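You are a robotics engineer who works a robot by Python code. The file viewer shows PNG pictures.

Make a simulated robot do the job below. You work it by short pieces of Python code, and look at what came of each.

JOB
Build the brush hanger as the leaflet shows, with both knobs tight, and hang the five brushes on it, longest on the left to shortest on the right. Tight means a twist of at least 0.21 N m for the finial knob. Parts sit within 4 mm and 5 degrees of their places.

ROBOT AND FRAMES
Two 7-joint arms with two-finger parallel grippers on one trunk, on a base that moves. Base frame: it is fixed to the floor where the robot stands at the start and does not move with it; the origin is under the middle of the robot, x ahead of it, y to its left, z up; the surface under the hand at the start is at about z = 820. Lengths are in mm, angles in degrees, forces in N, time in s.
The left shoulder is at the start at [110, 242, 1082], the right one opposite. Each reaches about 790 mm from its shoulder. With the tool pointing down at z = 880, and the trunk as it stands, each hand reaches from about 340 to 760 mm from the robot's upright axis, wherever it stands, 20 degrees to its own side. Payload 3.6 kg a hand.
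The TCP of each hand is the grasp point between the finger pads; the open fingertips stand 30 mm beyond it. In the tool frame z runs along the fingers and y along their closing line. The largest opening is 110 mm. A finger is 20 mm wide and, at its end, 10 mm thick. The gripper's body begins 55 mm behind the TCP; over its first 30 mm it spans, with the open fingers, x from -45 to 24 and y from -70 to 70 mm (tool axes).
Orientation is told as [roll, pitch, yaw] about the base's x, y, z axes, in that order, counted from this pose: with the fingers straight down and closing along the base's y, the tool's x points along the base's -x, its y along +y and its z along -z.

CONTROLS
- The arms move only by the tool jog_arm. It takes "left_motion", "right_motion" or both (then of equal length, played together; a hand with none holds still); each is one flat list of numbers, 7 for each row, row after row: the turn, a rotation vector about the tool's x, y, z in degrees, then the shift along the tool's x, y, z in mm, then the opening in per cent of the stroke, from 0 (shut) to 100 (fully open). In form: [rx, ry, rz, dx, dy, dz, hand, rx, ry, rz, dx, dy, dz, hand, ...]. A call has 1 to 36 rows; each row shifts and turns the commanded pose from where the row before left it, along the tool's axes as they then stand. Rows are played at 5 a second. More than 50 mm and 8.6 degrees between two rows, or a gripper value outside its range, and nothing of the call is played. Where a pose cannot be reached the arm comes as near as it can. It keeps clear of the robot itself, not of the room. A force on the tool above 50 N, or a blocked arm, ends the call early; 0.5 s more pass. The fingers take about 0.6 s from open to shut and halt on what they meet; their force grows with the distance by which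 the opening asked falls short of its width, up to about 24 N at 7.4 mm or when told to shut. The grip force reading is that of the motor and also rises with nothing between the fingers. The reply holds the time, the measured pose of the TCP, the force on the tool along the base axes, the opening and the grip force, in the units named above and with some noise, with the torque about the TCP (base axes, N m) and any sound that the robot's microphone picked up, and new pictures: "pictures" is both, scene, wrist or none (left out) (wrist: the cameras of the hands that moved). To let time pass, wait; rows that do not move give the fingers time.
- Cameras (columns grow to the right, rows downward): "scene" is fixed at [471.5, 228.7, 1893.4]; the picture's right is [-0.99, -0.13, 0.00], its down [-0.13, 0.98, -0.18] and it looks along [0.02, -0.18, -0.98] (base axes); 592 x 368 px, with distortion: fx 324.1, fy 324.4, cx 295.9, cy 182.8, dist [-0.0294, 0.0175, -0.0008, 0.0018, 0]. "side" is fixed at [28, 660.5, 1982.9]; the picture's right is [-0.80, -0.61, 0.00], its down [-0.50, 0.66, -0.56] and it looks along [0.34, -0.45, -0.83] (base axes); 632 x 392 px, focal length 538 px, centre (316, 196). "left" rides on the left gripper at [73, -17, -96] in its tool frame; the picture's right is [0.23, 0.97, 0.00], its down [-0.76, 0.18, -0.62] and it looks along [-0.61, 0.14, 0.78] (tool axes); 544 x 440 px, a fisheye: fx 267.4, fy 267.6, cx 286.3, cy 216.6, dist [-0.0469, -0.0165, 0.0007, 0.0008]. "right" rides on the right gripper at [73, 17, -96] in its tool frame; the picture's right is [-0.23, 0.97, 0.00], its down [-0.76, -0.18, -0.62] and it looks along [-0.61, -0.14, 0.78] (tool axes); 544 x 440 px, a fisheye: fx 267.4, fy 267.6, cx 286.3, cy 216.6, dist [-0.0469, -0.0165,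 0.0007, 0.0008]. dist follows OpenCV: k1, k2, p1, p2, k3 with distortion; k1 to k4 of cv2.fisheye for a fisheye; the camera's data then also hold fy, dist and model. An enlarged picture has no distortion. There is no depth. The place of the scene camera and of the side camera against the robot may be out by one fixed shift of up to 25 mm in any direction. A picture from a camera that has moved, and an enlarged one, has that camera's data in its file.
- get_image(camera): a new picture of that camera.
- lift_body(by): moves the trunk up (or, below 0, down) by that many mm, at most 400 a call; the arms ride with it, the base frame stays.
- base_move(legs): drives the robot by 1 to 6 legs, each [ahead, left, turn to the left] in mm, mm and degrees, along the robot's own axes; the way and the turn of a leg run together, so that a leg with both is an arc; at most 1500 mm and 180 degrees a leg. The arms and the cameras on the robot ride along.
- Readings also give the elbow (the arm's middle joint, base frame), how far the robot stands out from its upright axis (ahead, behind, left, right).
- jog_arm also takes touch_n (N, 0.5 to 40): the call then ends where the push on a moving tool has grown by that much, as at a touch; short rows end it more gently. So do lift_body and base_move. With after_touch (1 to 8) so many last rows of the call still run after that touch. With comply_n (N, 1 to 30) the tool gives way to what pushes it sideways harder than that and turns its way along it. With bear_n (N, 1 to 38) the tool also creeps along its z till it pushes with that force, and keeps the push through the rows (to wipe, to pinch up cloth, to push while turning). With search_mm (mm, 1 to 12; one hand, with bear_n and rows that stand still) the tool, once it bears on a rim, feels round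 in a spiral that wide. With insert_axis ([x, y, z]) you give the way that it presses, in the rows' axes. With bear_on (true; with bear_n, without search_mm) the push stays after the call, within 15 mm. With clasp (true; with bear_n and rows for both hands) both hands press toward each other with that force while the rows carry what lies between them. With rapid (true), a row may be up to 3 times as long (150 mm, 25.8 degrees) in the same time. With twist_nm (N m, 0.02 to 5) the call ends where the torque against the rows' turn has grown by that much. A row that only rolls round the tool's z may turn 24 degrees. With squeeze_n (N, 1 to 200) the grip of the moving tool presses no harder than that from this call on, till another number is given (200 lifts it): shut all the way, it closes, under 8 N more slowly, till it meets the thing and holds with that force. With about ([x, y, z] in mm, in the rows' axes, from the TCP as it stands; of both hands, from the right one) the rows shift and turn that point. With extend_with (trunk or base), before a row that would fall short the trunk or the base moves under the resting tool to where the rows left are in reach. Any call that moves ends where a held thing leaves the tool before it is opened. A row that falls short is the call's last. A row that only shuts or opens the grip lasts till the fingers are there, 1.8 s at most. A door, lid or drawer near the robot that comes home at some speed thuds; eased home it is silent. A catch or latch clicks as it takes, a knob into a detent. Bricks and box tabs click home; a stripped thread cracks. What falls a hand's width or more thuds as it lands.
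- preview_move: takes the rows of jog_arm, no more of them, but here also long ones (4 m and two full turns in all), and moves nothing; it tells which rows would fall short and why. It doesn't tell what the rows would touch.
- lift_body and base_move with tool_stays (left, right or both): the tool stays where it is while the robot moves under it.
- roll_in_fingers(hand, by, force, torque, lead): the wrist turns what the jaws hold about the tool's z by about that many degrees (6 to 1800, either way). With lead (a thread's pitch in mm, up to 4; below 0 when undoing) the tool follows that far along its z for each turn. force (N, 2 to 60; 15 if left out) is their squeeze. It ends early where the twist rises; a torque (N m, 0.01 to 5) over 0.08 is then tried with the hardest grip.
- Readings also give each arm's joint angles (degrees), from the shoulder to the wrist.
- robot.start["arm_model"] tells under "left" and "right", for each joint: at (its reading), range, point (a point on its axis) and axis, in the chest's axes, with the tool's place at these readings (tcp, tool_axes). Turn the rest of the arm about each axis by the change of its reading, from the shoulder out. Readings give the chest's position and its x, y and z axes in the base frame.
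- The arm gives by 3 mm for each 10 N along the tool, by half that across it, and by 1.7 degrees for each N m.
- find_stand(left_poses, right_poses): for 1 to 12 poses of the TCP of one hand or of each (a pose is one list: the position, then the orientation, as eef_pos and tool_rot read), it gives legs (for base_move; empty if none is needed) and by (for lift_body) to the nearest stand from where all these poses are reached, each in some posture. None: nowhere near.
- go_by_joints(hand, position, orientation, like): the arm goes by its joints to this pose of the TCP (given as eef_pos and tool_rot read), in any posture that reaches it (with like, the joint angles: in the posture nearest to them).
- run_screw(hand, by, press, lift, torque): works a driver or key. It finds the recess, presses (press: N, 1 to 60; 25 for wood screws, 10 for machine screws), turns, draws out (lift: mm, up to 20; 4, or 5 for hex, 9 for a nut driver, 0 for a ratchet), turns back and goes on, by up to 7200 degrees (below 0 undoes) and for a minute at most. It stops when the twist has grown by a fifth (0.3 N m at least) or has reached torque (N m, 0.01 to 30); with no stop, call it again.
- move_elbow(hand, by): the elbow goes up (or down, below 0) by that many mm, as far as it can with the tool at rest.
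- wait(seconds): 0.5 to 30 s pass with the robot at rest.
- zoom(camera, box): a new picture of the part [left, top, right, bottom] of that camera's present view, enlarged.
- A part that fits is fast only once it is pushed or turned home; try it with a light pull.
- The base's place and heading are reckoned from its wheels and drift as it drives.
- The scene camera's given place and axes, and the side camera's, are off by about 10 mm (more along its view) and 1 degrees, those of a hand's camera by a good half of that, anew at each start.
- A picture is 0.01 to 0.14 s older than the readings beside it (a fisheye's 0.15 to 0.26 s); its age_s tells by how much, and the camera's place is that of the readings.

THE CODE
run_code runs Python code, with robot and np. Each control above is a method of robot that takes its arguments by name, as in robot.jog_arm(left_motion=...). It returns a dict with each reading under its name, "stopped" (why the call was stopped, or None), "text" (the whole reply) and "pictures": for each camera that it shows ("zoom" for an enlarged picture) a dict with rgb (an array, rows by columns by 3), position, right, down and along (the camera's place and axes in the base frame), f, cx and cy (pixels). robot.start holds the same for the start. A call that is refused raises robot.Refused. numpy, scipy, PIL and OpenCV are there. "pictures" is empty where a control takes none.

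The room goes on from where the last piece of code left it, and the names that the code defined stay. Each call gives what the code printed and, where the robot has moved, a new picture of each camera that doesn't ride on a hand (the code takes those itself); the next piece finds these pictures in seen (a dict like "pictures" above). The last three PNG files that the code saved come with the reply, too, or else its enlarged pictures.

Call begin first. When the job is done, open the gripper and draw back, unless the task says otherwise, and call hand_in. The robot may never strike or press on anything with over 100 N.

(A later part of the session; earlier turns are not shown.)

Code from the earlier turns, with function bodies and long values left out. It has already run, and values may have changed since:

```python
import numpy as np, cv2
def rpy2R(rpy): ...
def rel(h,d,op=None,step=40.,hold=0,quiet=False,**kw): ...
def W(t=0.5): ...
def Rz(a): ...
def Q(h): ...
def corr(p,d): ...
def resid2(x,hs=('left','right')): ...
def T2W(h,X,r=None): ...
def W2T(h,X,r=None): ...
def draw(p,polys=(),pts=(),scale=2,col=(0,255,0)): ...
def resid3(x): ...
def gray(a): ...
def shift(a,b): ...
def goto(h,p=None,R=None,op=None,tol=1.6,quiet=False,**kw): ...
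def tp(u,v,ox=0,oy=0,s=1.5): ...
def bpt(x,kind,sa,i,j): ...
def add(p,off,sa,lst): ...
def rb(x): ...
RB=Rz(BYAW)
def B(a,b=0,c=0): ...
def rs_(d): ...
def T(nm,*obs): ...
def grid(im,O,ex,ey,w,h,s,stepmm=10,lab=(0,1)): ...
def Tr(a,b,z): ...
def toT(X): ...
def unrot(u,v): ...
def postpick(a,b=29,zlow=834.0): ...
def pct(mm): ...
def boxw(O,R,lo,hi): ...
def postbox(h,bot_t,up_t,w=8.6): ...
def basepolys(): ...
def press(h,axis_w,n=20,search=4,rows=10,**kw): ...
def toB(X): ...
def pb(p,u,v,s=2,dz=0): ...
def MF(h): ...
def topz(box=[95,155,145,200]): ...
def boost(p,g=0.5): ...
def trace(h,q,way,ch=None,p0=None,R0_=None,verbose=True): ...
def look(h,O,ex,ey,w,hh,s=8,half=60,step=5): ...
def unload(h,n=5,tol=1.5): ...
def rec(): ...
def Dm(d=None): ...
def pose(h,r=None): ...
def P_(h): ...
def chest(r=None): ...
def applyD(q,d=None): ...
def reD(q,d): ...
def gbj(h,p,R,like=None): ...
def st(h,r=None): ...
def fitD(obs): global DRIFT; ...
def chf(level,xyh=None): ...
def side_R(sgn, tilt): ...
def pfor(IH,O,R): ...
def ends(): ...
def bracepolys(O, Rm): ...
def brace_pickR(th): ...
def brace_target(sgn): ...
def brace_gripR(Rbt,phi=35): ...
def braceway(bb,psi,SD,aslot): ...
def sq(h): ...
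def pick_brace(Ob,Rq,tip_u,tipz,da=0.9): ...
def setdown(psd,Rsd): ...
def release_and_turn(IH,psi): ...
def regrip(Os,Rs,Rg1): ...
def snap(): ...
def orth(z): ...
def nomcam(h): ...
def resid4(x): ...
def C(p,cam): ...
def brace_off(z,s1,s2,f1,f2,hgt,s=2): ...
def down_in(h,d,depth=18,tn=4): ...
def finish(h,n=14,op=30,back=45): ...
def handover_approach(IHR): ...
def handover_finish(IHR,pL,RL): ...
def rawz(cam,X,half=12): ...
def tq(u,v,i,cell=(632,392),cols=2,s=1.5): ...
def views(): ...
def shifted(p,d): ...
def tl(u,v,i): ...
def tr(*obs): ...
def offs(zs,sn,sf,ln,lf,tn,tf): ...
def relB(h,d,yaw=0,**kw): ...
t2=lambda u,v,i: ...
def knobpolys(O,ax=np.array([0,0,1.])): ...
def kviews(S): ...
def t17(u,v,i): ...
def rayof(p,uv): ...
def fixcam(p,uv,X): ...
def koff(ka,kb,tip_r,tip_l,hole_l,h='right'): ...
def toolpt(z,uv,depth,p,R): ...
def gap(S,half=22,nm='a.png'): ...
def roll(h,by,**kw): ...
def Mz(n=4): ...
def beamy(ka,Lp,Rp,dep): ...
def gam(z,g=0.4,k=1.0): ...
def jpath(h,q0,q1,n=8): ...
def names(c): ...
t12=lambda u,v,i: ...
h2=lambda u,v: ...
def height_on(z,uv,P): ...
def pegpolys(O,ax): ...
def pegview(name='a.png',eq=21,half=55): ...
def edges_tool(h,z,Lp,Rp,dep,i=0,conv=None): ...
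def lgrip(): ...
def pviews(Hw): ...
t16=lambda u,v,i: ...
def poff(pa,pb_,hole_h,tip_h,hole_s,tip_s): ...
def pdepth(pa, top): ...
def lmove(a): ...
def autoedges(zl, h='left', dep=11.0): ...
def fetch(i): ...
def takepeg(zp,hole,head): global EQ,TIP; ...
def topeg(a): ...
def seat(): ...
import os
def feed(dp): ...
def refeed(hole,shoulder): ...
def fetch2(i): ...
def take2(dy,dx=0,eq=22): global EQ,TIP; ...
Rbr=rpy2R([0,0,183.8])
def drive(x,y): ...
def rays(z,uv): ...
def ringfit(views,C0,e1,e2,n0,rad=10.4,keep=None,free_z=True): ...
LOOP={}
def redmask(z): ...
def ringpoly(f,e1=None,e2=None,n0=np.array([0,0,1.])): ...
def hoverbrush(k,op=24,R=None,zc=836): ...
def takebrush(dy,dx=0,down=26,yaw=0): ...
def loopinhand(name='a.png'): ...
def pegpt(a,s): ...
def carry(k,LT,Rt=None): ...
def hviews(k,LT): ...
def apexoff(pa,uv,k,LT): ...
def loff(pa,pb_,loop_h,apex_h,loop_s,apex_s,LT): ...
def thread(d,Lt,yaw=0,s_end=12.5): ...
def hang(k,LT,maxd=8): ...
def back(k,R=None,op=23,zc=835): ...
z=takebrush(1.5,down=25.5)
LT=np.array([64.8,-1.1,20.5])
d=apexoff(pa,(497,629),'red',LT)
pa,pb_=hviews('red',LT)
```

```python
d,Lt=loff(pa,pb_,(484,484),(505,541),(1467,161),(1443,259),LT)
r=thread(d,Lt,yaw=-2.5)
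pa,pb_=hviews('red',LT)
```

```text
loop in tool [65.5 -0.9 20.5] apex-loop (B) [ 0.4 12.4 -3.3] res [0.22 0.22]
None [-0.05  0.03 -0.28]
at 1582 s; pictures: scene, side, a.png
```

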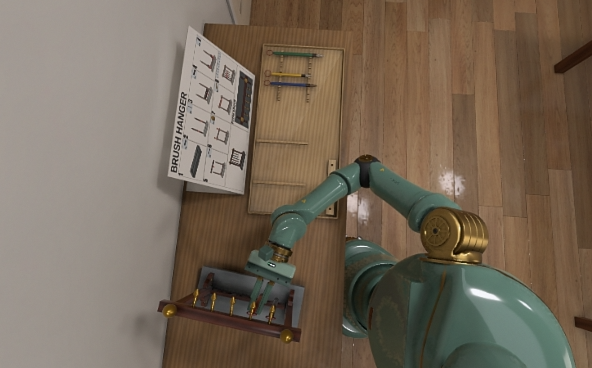

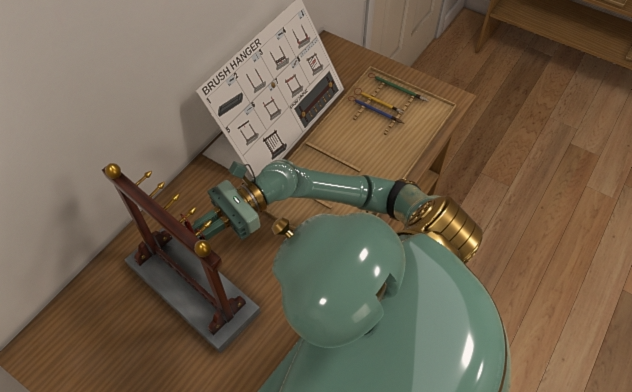

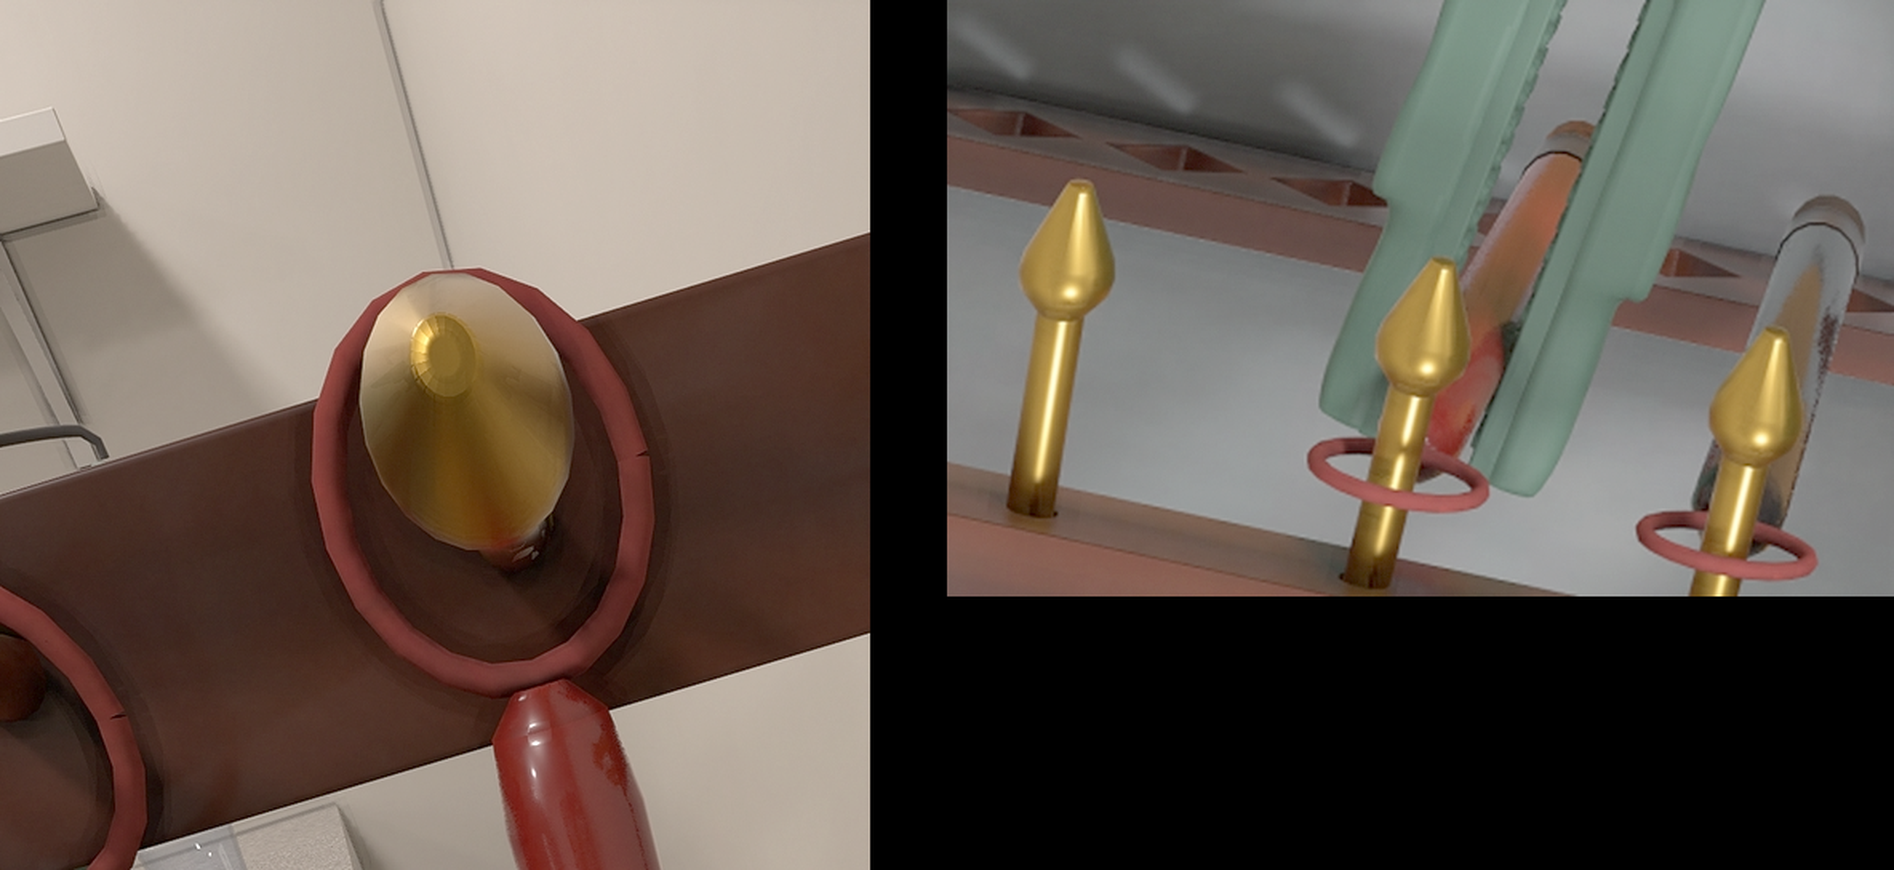

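```python
hang('red',LT,maxd=10); os.replace('a.png','b.png')
z=back('green',op=21)
```

```text
lowered 5.3 stopped in row 11 (right hand): the force on the tool changed by as much as was asked; the commanded pose now lies on the row's line, as far along as the tool got [0.05 0.19 1.28]
right t 1586.2 pos [ 534.2  369.5 1072.5] rot [  6.5  88.5 -97.6] F [1.2, 0.6, 0.7] M [0.0, 0.01, -0.03] open 18.2 grip 0.1 stopped: None
    stops so far: 1
right t 1587.0 pos [ 534.   369.7 1072.7] rot [  5.7  88.4 -98.4] F [0.4, 0.8, -0.8] M [0.01, 0.01, -0.01] open 25.2 grip 0.1 stopped: None
    stops so far: 1
right t 1597.7 pos [ 481.1   79.8 1010.4] rot [ -0.1   0.2 -93.6] F [0.3, 0.3, 0.1] M [-0.03, 0.0, 0.0] open 25.2 grip 0.0 stopped: None
    stops so far: 1
[  77.3   69.6  -65.6  120.3 -134.8  121.   -78.9]
drive None [82.8, 156.3, 0.2]
right t 1603.4 pos [ 508.7 -250.   979.5] rot [   0.2    0.  -176.2] F [0.2, 0.1, -1.0] M [0.0, 0.02, 0.0] open 25.2 grip 0.0 stopped: None
    stops so far: 1
[  63.8   74.5  -55.3  108.9 -136.5  116.   -10.9]
right t 1608.7 pos [ 574.1 -412.3  879.6] rot [  -0.3    0.  -176.5] F [0.6, 0.8, 0.1] M [-0.03, -0.02, 0.0] open 21.1 grip 0.1 stopped: None
    stops so far: 1
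at 1609 s; pictures: scene, side, b.png, a.png
```

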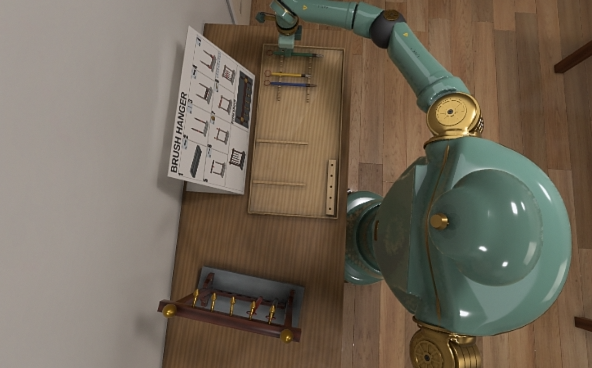

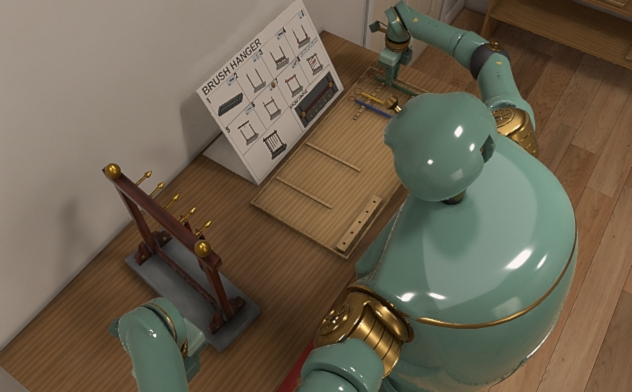

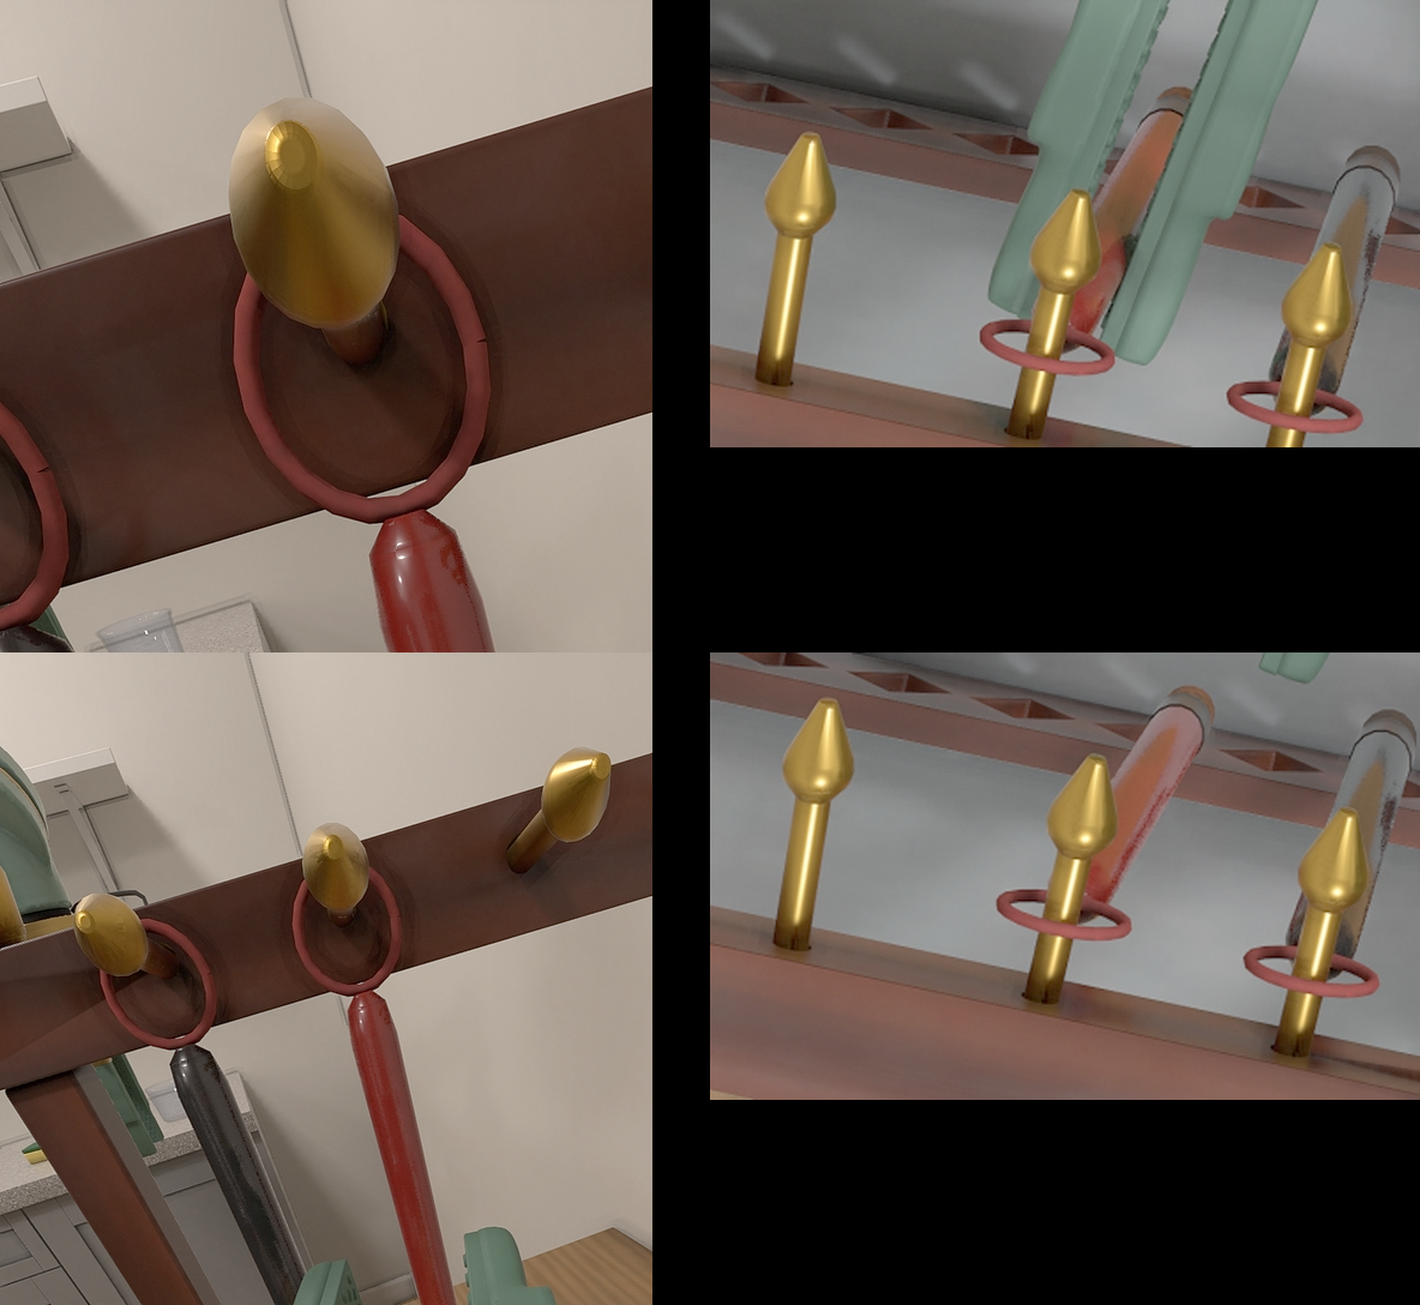

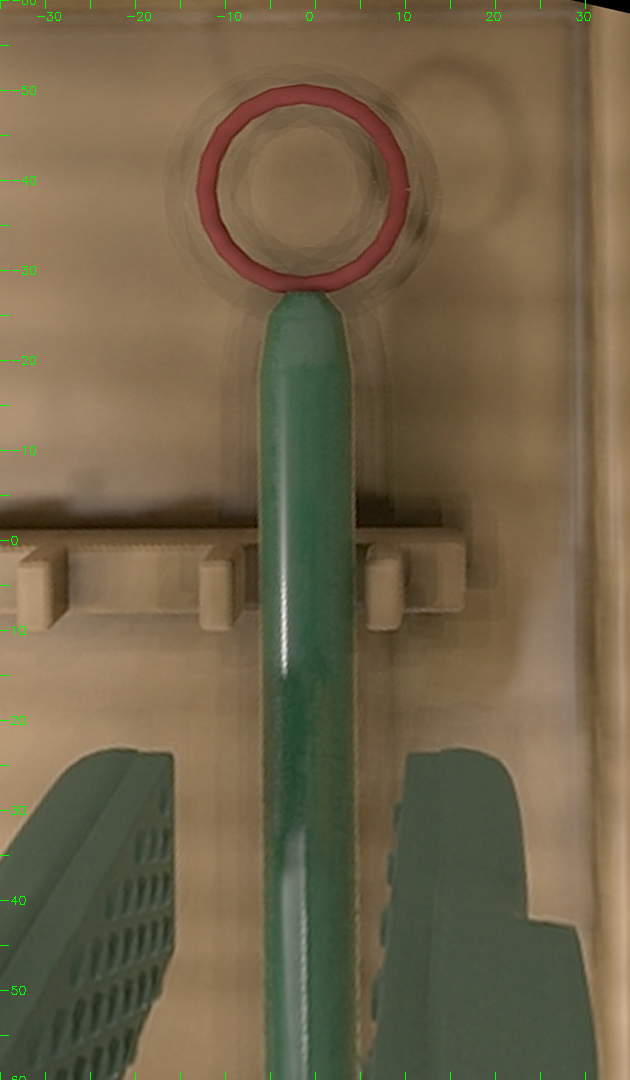

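```python
z=takebrush(-0.4,down=23.5)
if z is not None:
    os.replace('a.png','b.png')
    LT=np.array([64.3,-0.9,22.])
    pa,pb_=carry('green',LT,Rz(-8)@side_R(1,1.0))
```

```text
right t 1611.9 pos [ 574.5 -413.3  859.5] rot [  -0.2    0.  -176.5] F [0.2, 0.5, -0.2] M [0.0, 0.03, -0.03] open 21.1 grip 0.0 stopped: None
    stops so far: 1
None
right t 1613.3 pos [ 573.8 -413.2  859.5] rot [   0.    -0.1 -176.2] F [-1.0, -0.1, 0.4] M [0.01, -0.03, 0.01] open 9.4 grip 13.0 stopped: None
    stops so far: 1
right t 1614.3 pos [ 573.6 -413.1  859.5] rot [   0.     0.  -176.2] F [0.6, -0.6, 1.3] M [0.03, 0.04, -0.02] open 9.1 grip 23.9 stopped: None
    stops so far: 1
[0.41 0.35 1.31]
None
right t 1617.6 pos [ 565.  -411.8  954.3] rot [   0.     0.  -176.2] F [-0.3, 0.5, -0.1] M [0.0, 0.0, 0.03] open 9.1 grip 24.1 stopped: None
    stops so far: 1
right t 1625.1 pos [ 489.4 -169.4 1011.3] rot [ -0.2  -0.1 -93.7] F [-0.6, -0.1, -0.5] M [0.02, 0.01, -0.03] open 9.1 grip 24.0 stopped: None
    stops so far: 1
[  77.9   69.8  -66.3  119.9 -135.   121.1  -79.3]
drive None [68.8, 416.7, 0.3]
every row is in reach
right t 1632.9 pos [ 570.9  301.6 1092.4] rot [ 10.9  88.9 -90.9] F [0.6, 0.5, -0.2] M [-0.01, 0.01, -0.01] open 9.1 grip 24.1 stopped: None
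    stops so far: 1
[ 38.5  39.1 -24.7 105.4 -78.   59.9 -74. ]
at 1633 s; pictures: scene, side, b.png, a.png
```

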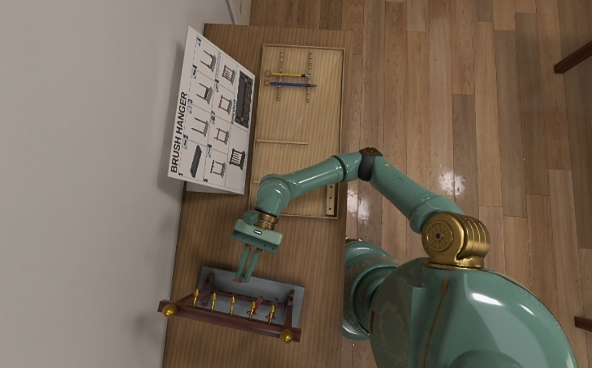

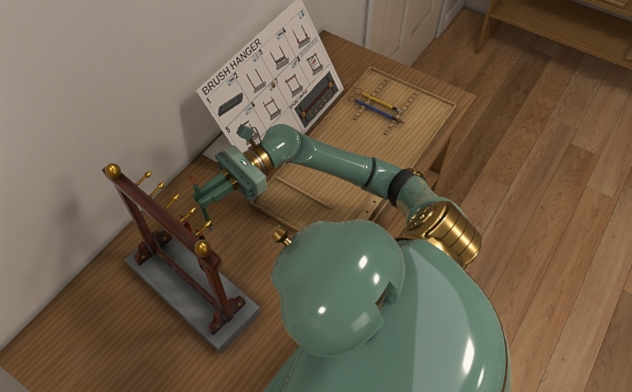

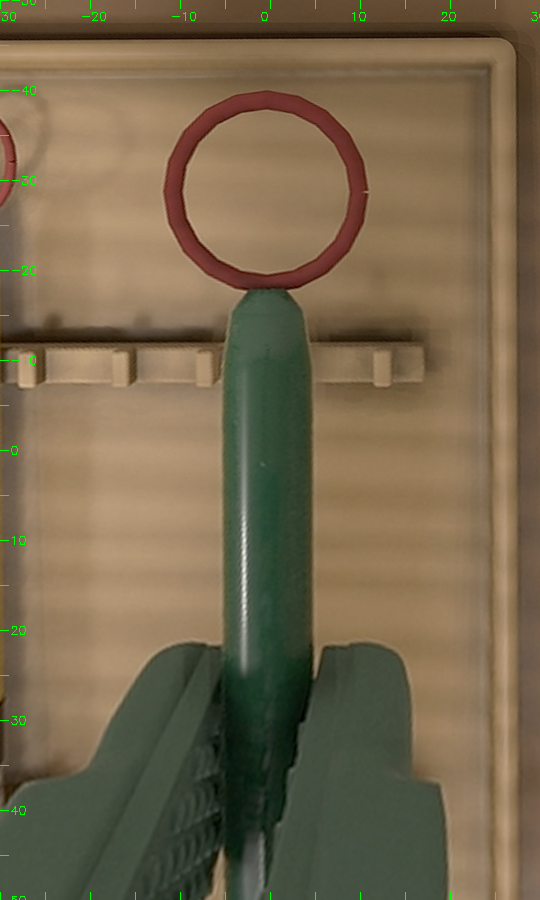

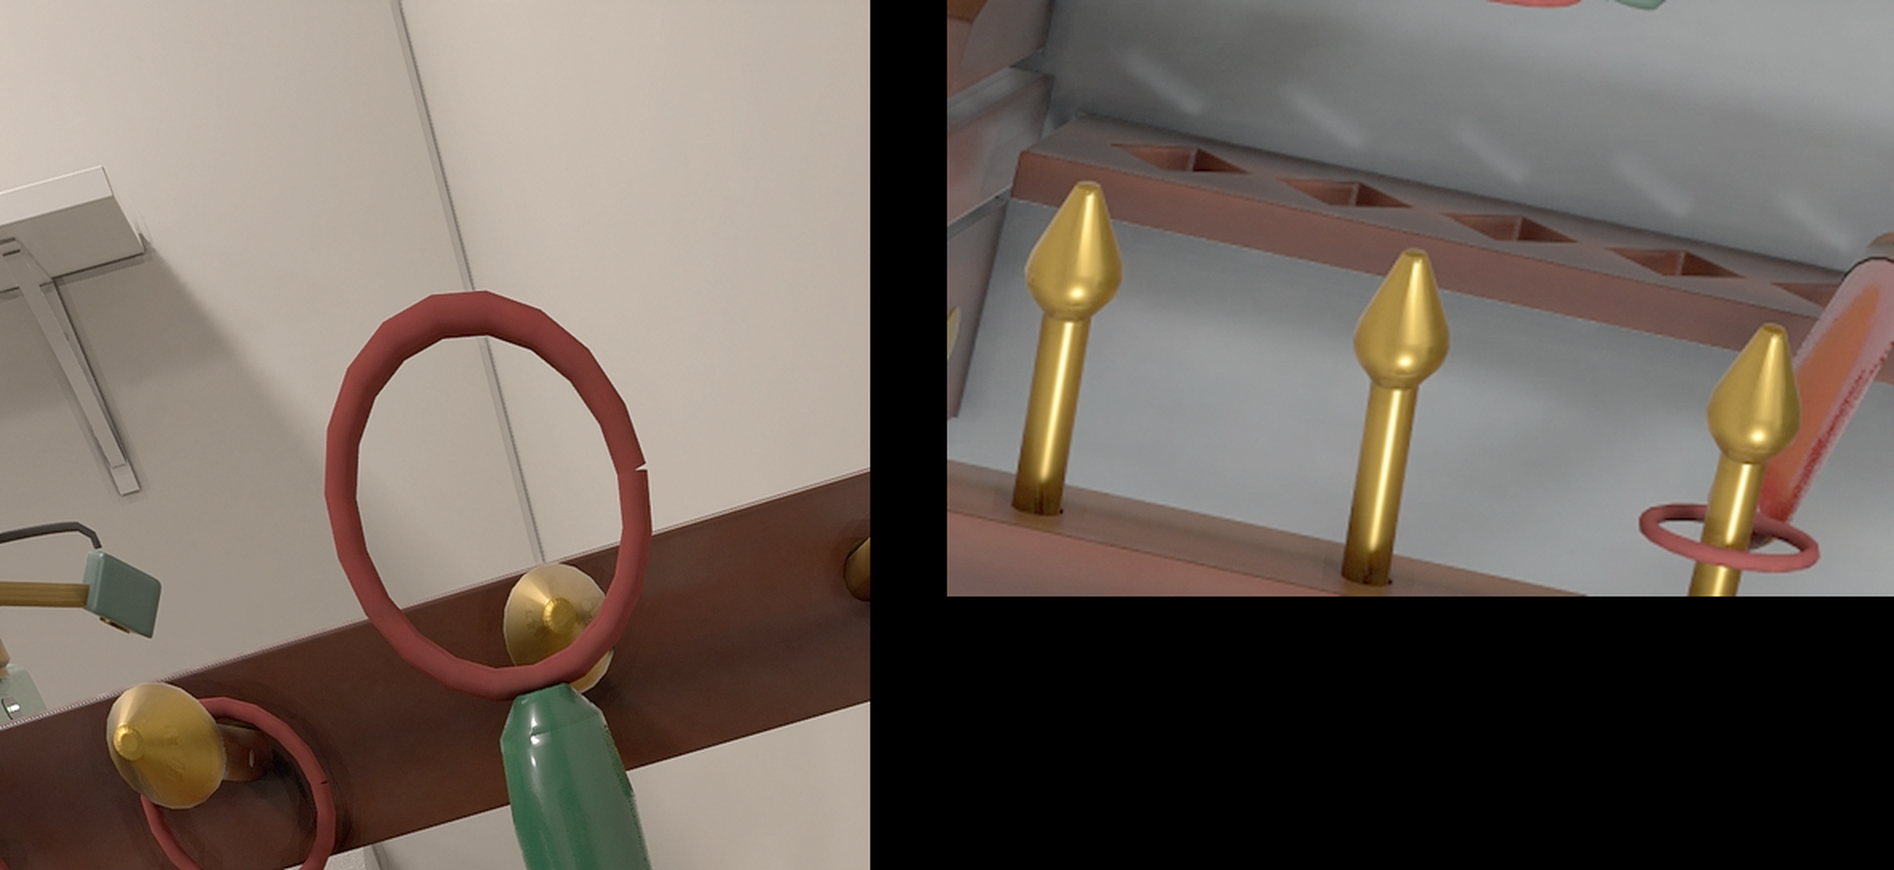

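```python
LT=np.array([64.0,-0.5,24.])
d=apexoff(pa,(558,615),'green',LT)
rel('right',RB@(d+np.array([0,-10,1.5])),step=10,touch_n=3); W(0.5)
pa,pb_=hviews('green',LT)
```

```text
apex B [  3.3 -52.8 294.6] apex-loop [ 3.  31.5 -8.4]
right t 1634.7 pos [ 575.   320.7 1086.2] rot [ 11.3  88.9 -90.5] F [0.0, 0.0, -0.1] M [-0.01, 0.0, -0.01] open 9.1 grip 24.4 stopped: None
    stops so far: 1
at 1635 s; pictures: scene, side, a.png
```

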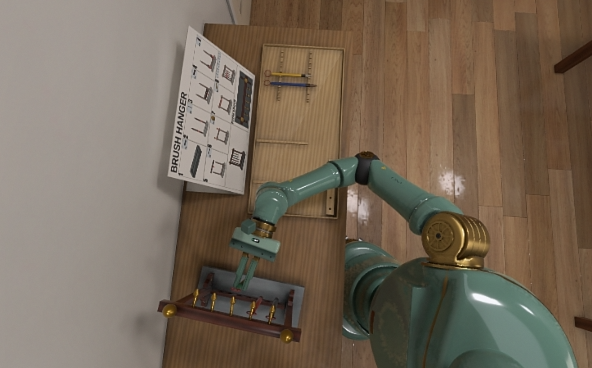

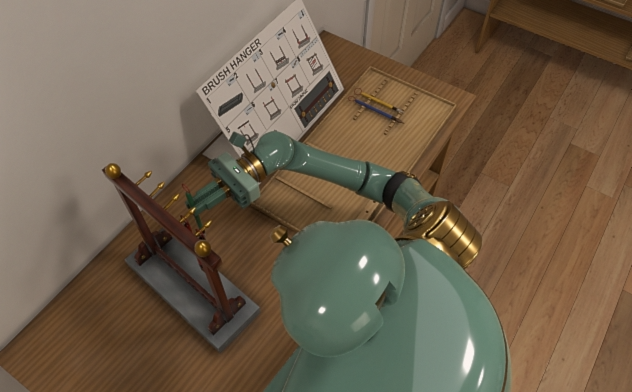

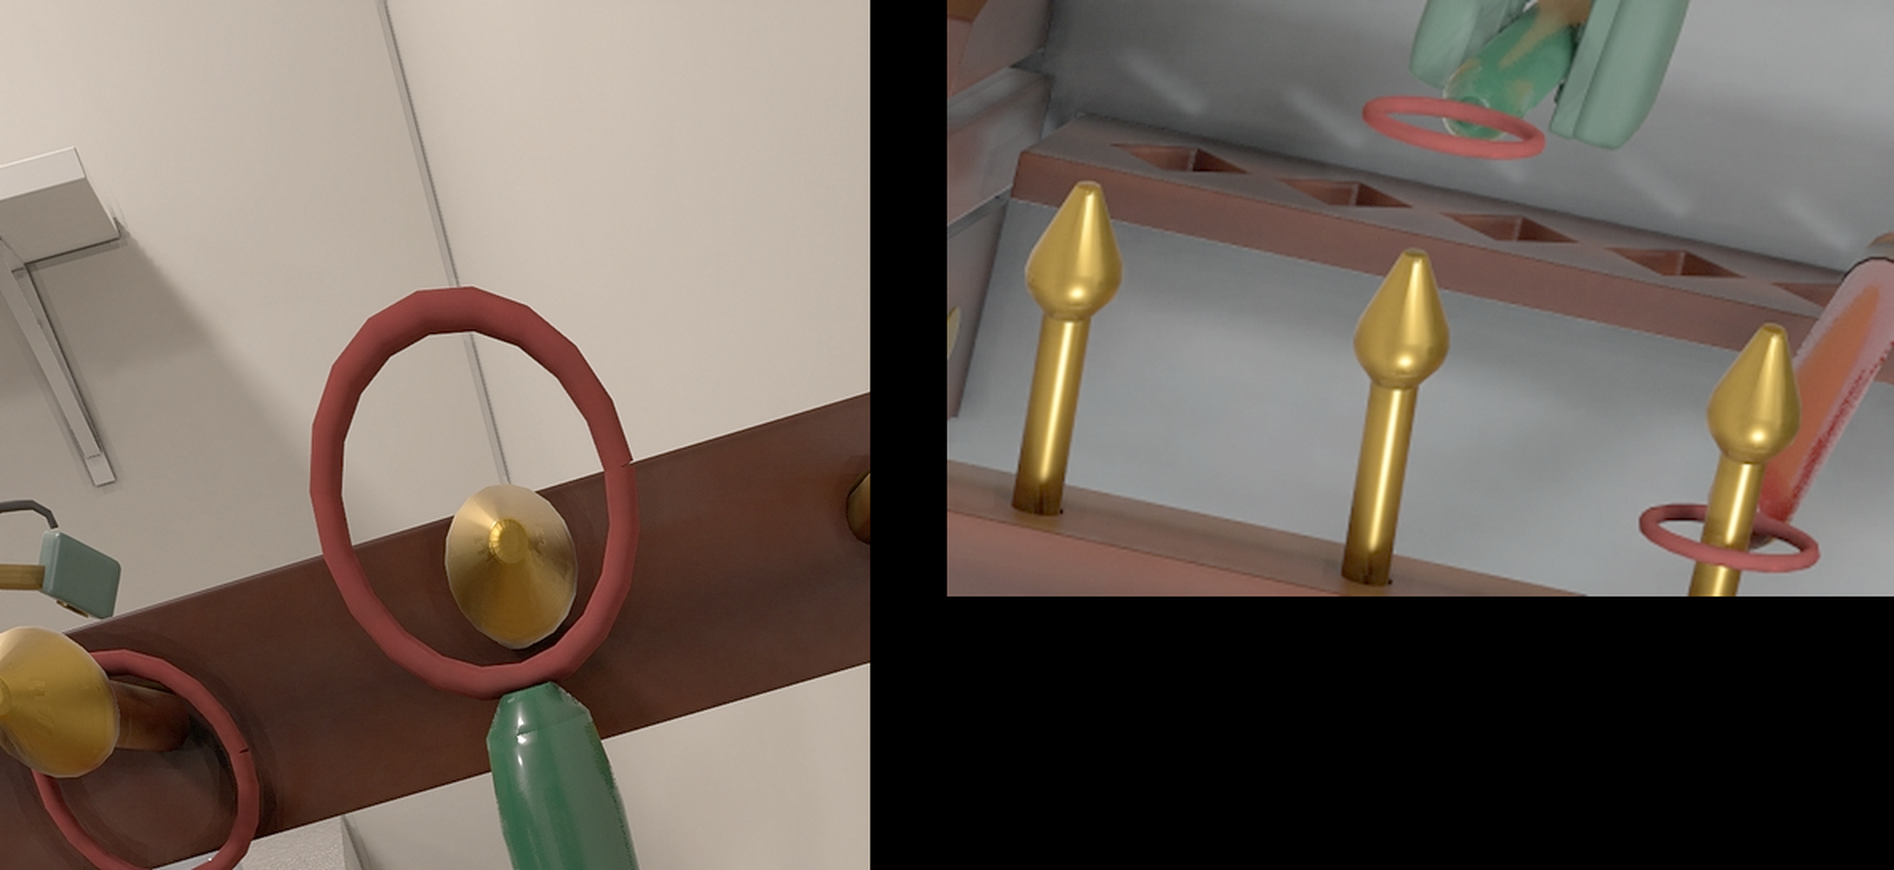

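```python
import inspect
print(LT, LOOP)
pa,pb_=hviews('green',LT)
```

```text
[64.  -0.5 24. ] {'red': (array([ 626.12, -256.77,  832.1 ]), np.float64(12.84373527189197), np.float64(10.292403498429618), np.float64(0.3871635234048144), [276, 15]), 'blue': (array([ 628.77, -295.33,  832.01]), np.float64(7.733860684734409), np.float64(10.541938750580224), np.float64(0.46572784462377304), [329, 39]), 'yellow': (array([ 631.6 , -330.99,  832.1 ]), np.float64(-26.64746653827806), np.float64(10.49171773134309), np.float64(0.5642257688044371), [309, 99]), 'black': (array([ 634.41, -372.24,  835.04]), np.float64(5.408567629181526), np.float64(10.388941308863302), np.float64(0.5784151312619772), [335, 160]), 'green': (array([ 637.08, -410.48,  834.78]), np.float64(5.747230442321646), np.float64(10.355768858497092), np.float64(0.6069805888993546), [409, 203])}
at 1635 s; pictures: a.png
```

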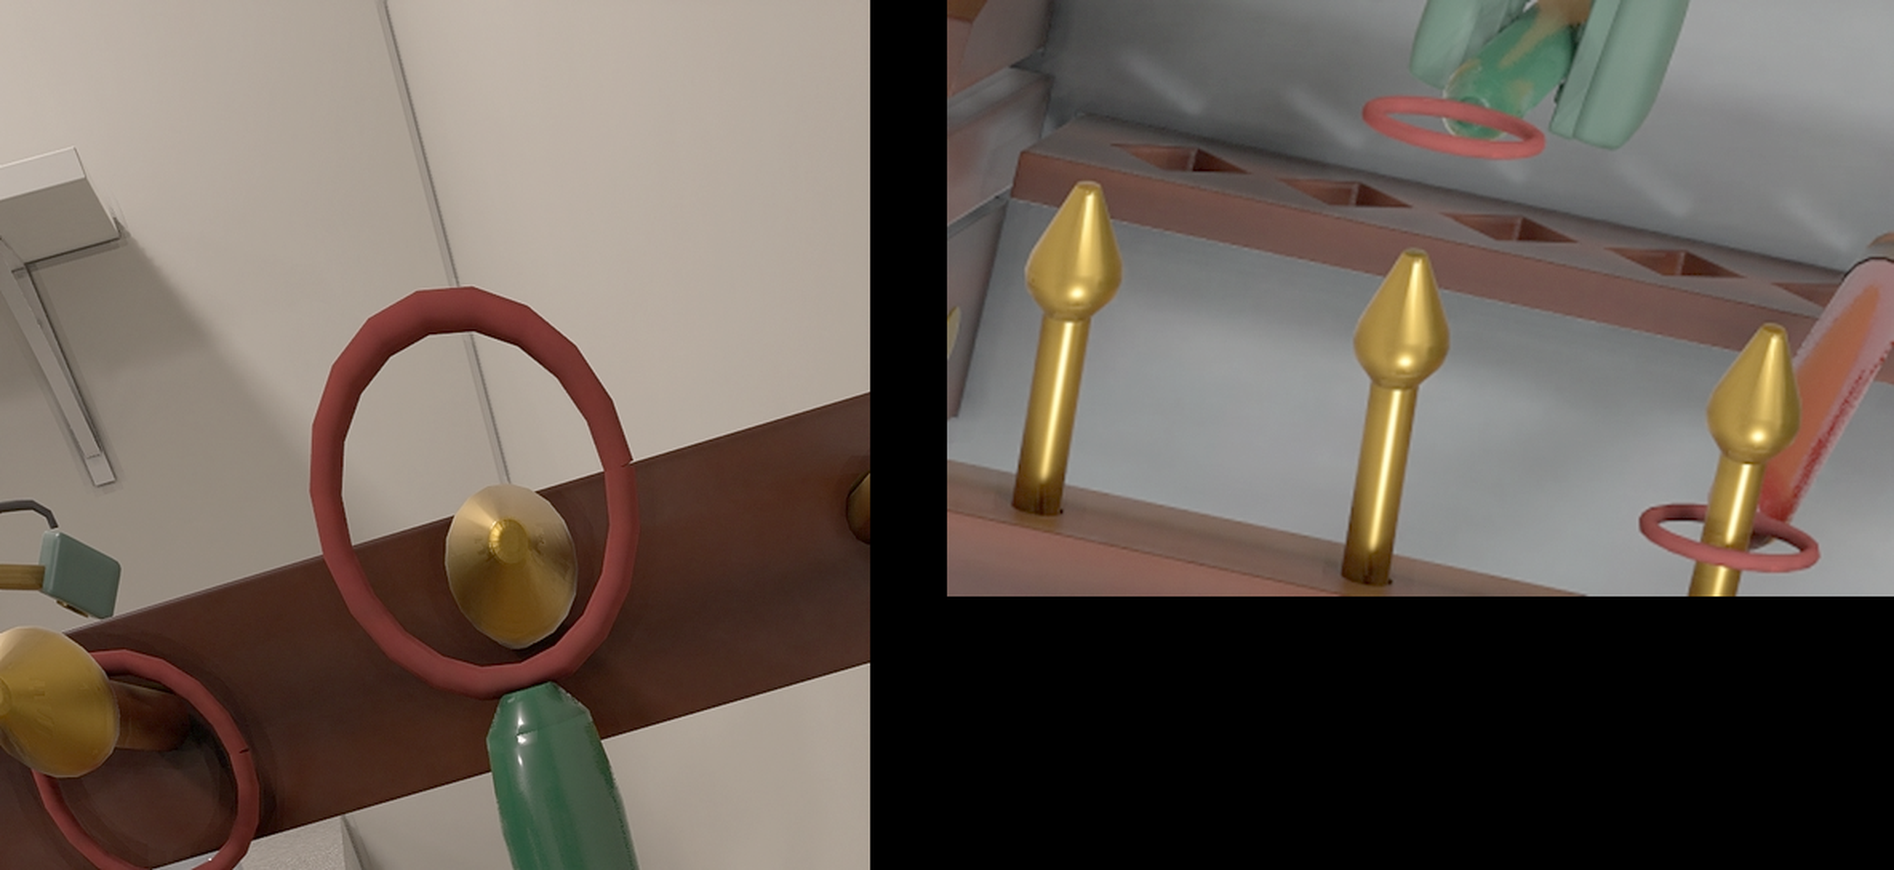

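```python
d,Lt=loff(pa,pb_,(474,493),(507,542),(1454,127),(1415,251),LT); r=thread(d,Lt,yaw=-2); pa,pb_=hviews('green',LT)
```

```text
loop in tool [64.8 -0.8 24. ] apex-loop (B) [ 1.6 15.7 -3.2] res [0.18 0.18]
None [ 0.14 -0.21 -0.3 ]
at 1640 s; pictures: scene, side, a.png
```

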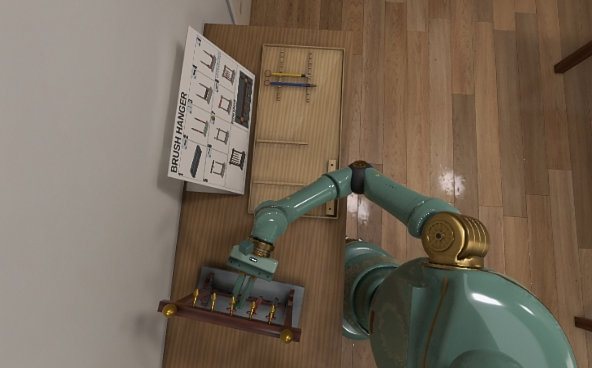

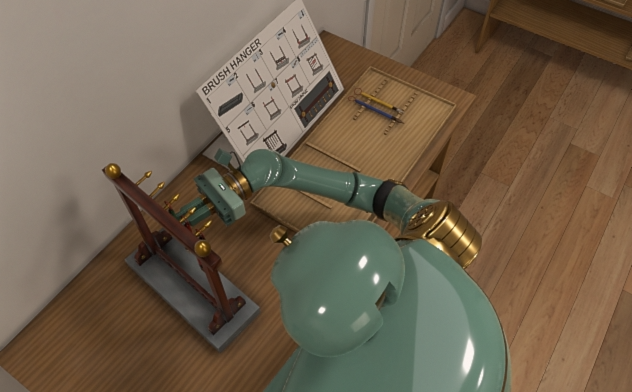

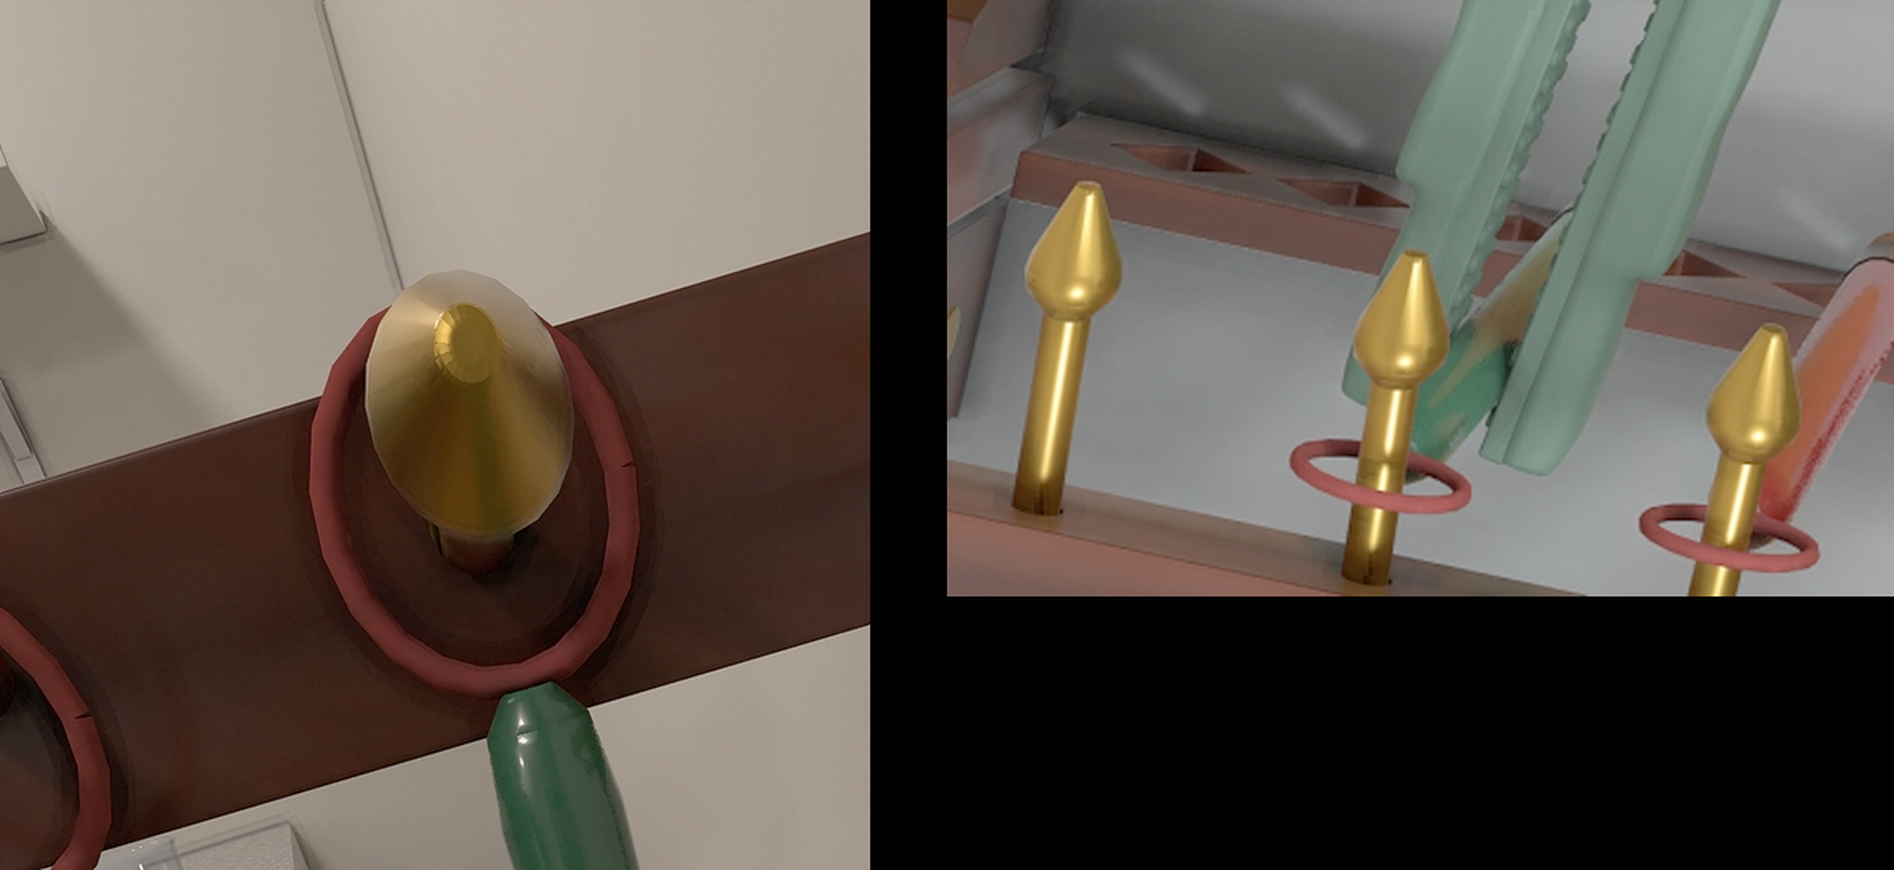

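```python
hang('green',LT,maxd=10)
```

```text
lowered 4.6 stopped in row 9 (right hand): the force on the tool changed by as much as was asked; the commanded pose now lies on the row's line, as far along as the tool got [-0.26 -0.27  1.83]
right t 1644.1 pos [ 580.   365.3 1072.9] rot [ 12.2  89.  -91.6] F [0.0, -0.1, 0.2] M [0.01, 0.03, 0.02] open 18.0 grip 0.0 stopped: None
    stops so far: 1
right t 1645.2 pos [ 579.9  365.2 1073. ] rot [ 11.6  89.  -92.3] F [-0.8, -0.2, 0.0] M [0.01, 0.01, -0.02] open 25.4 grip 0.1 stopped: None
    stops so far: 1
at 1650 s; pictures: scene, side, a.png
```

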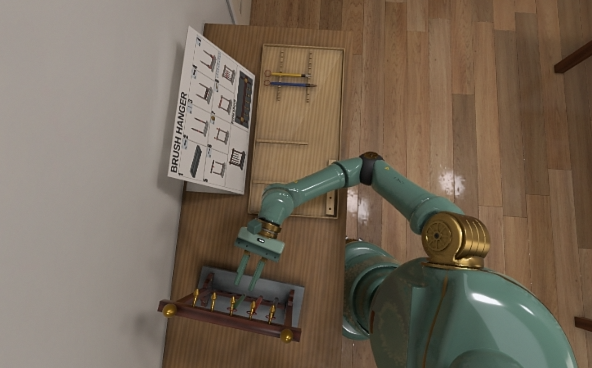

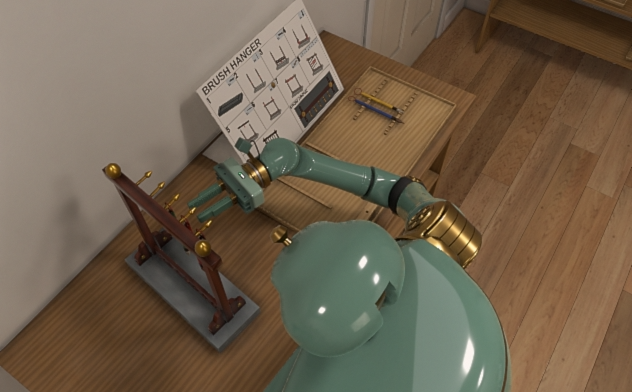

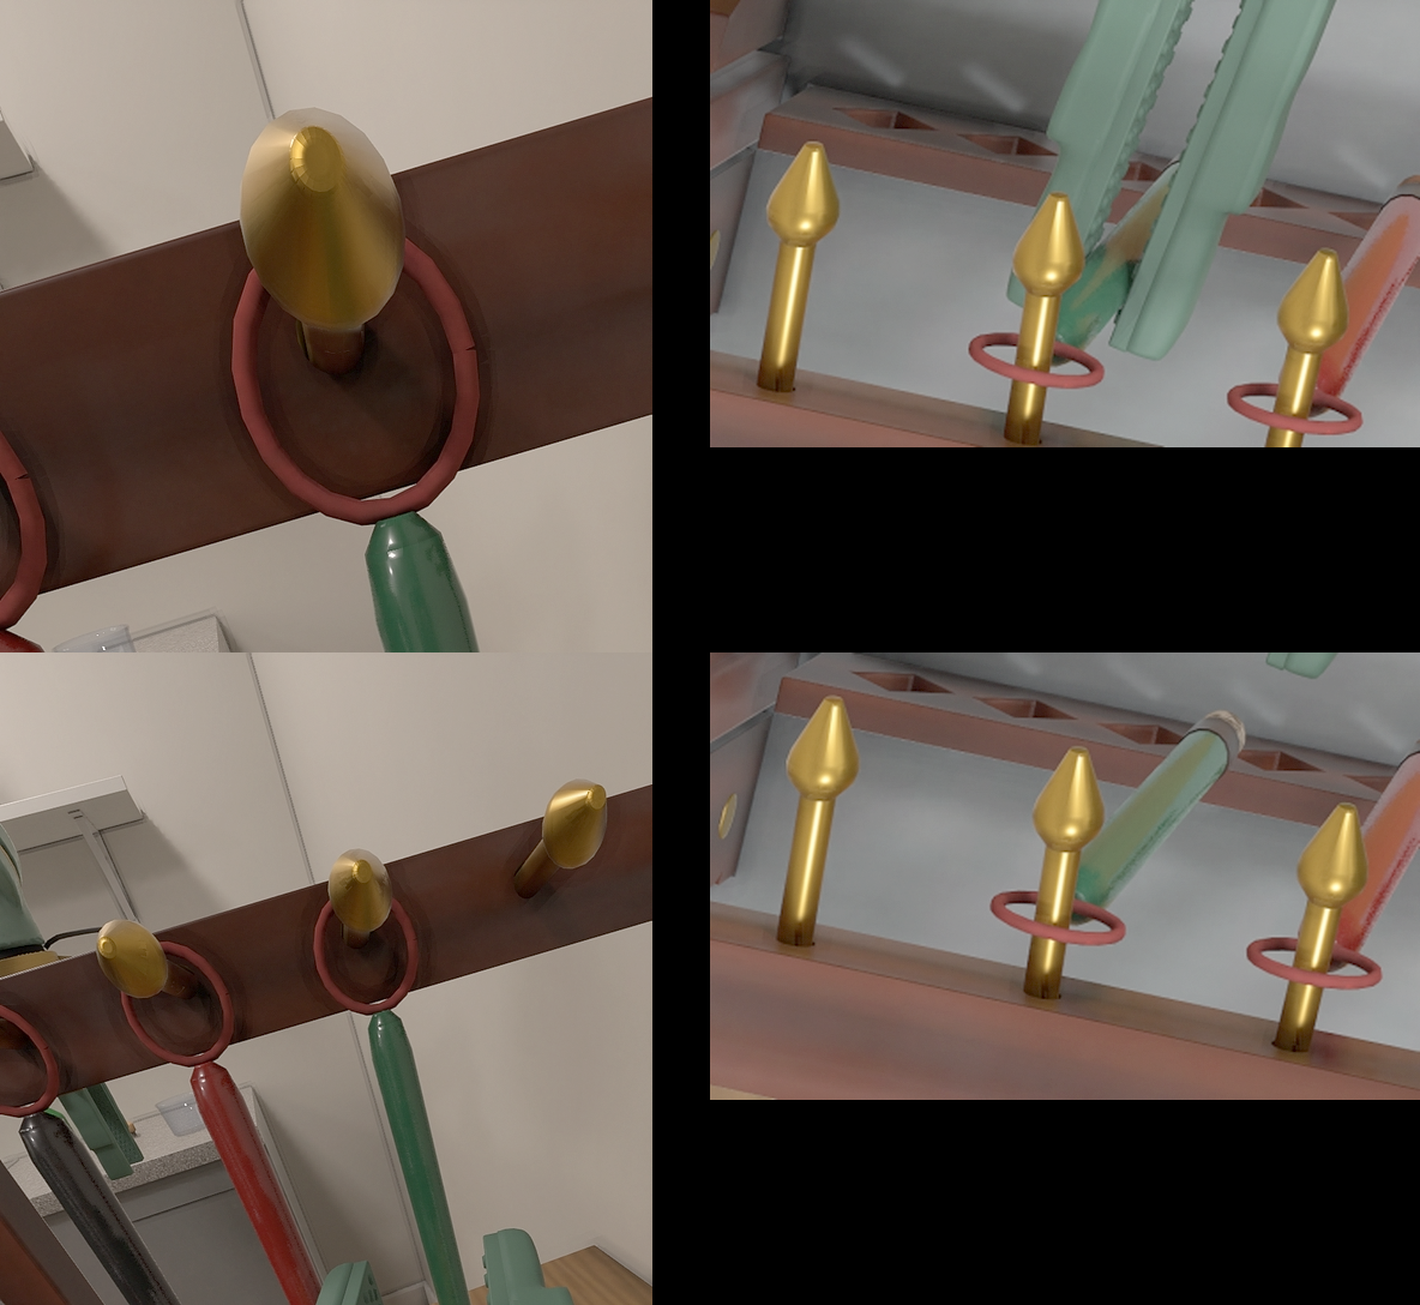

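```python
z=back('blue',op=20)
```

```text
right t 1655.7 pos [ 480.3   80.7 1008.8] rot [ -0.4   0.2 -93.8] F [0.0, -0.6, 0.3] M [-0.01, -0.03, -0.02] open 25.4 grip 0.0 stopped: None
    stops so far: 1
[  78.4   71.2  -67.2  119.3 -133.7  119.7  -79.9]
drive None [77.7, 162.9, 0.1]
right t 1661.4 pos [ 509.9 -249.6  979.8] rot [  -0.2    0.3 -176.2] F [-0.8, -1.0, -0.7] M [0.0, 0.03, 0.0] open 25.4 grip 0.1 stopped: None
    stops so far: 1
[  65.6   74.4  -57.2  107.9 -135.4  114.9  -10.9]
right t 1666.2 pos [ 564.5 -298.1  884.2] rot [   0.1    0.3 -176.4] F [-0.2, -0.6, -0.7] M [0.0, -0.01, 0.01] open 20.4 grip 0.1 stopped: None
    stops so far: 1
at 1667 s; pictures: scene, side, a.png
```

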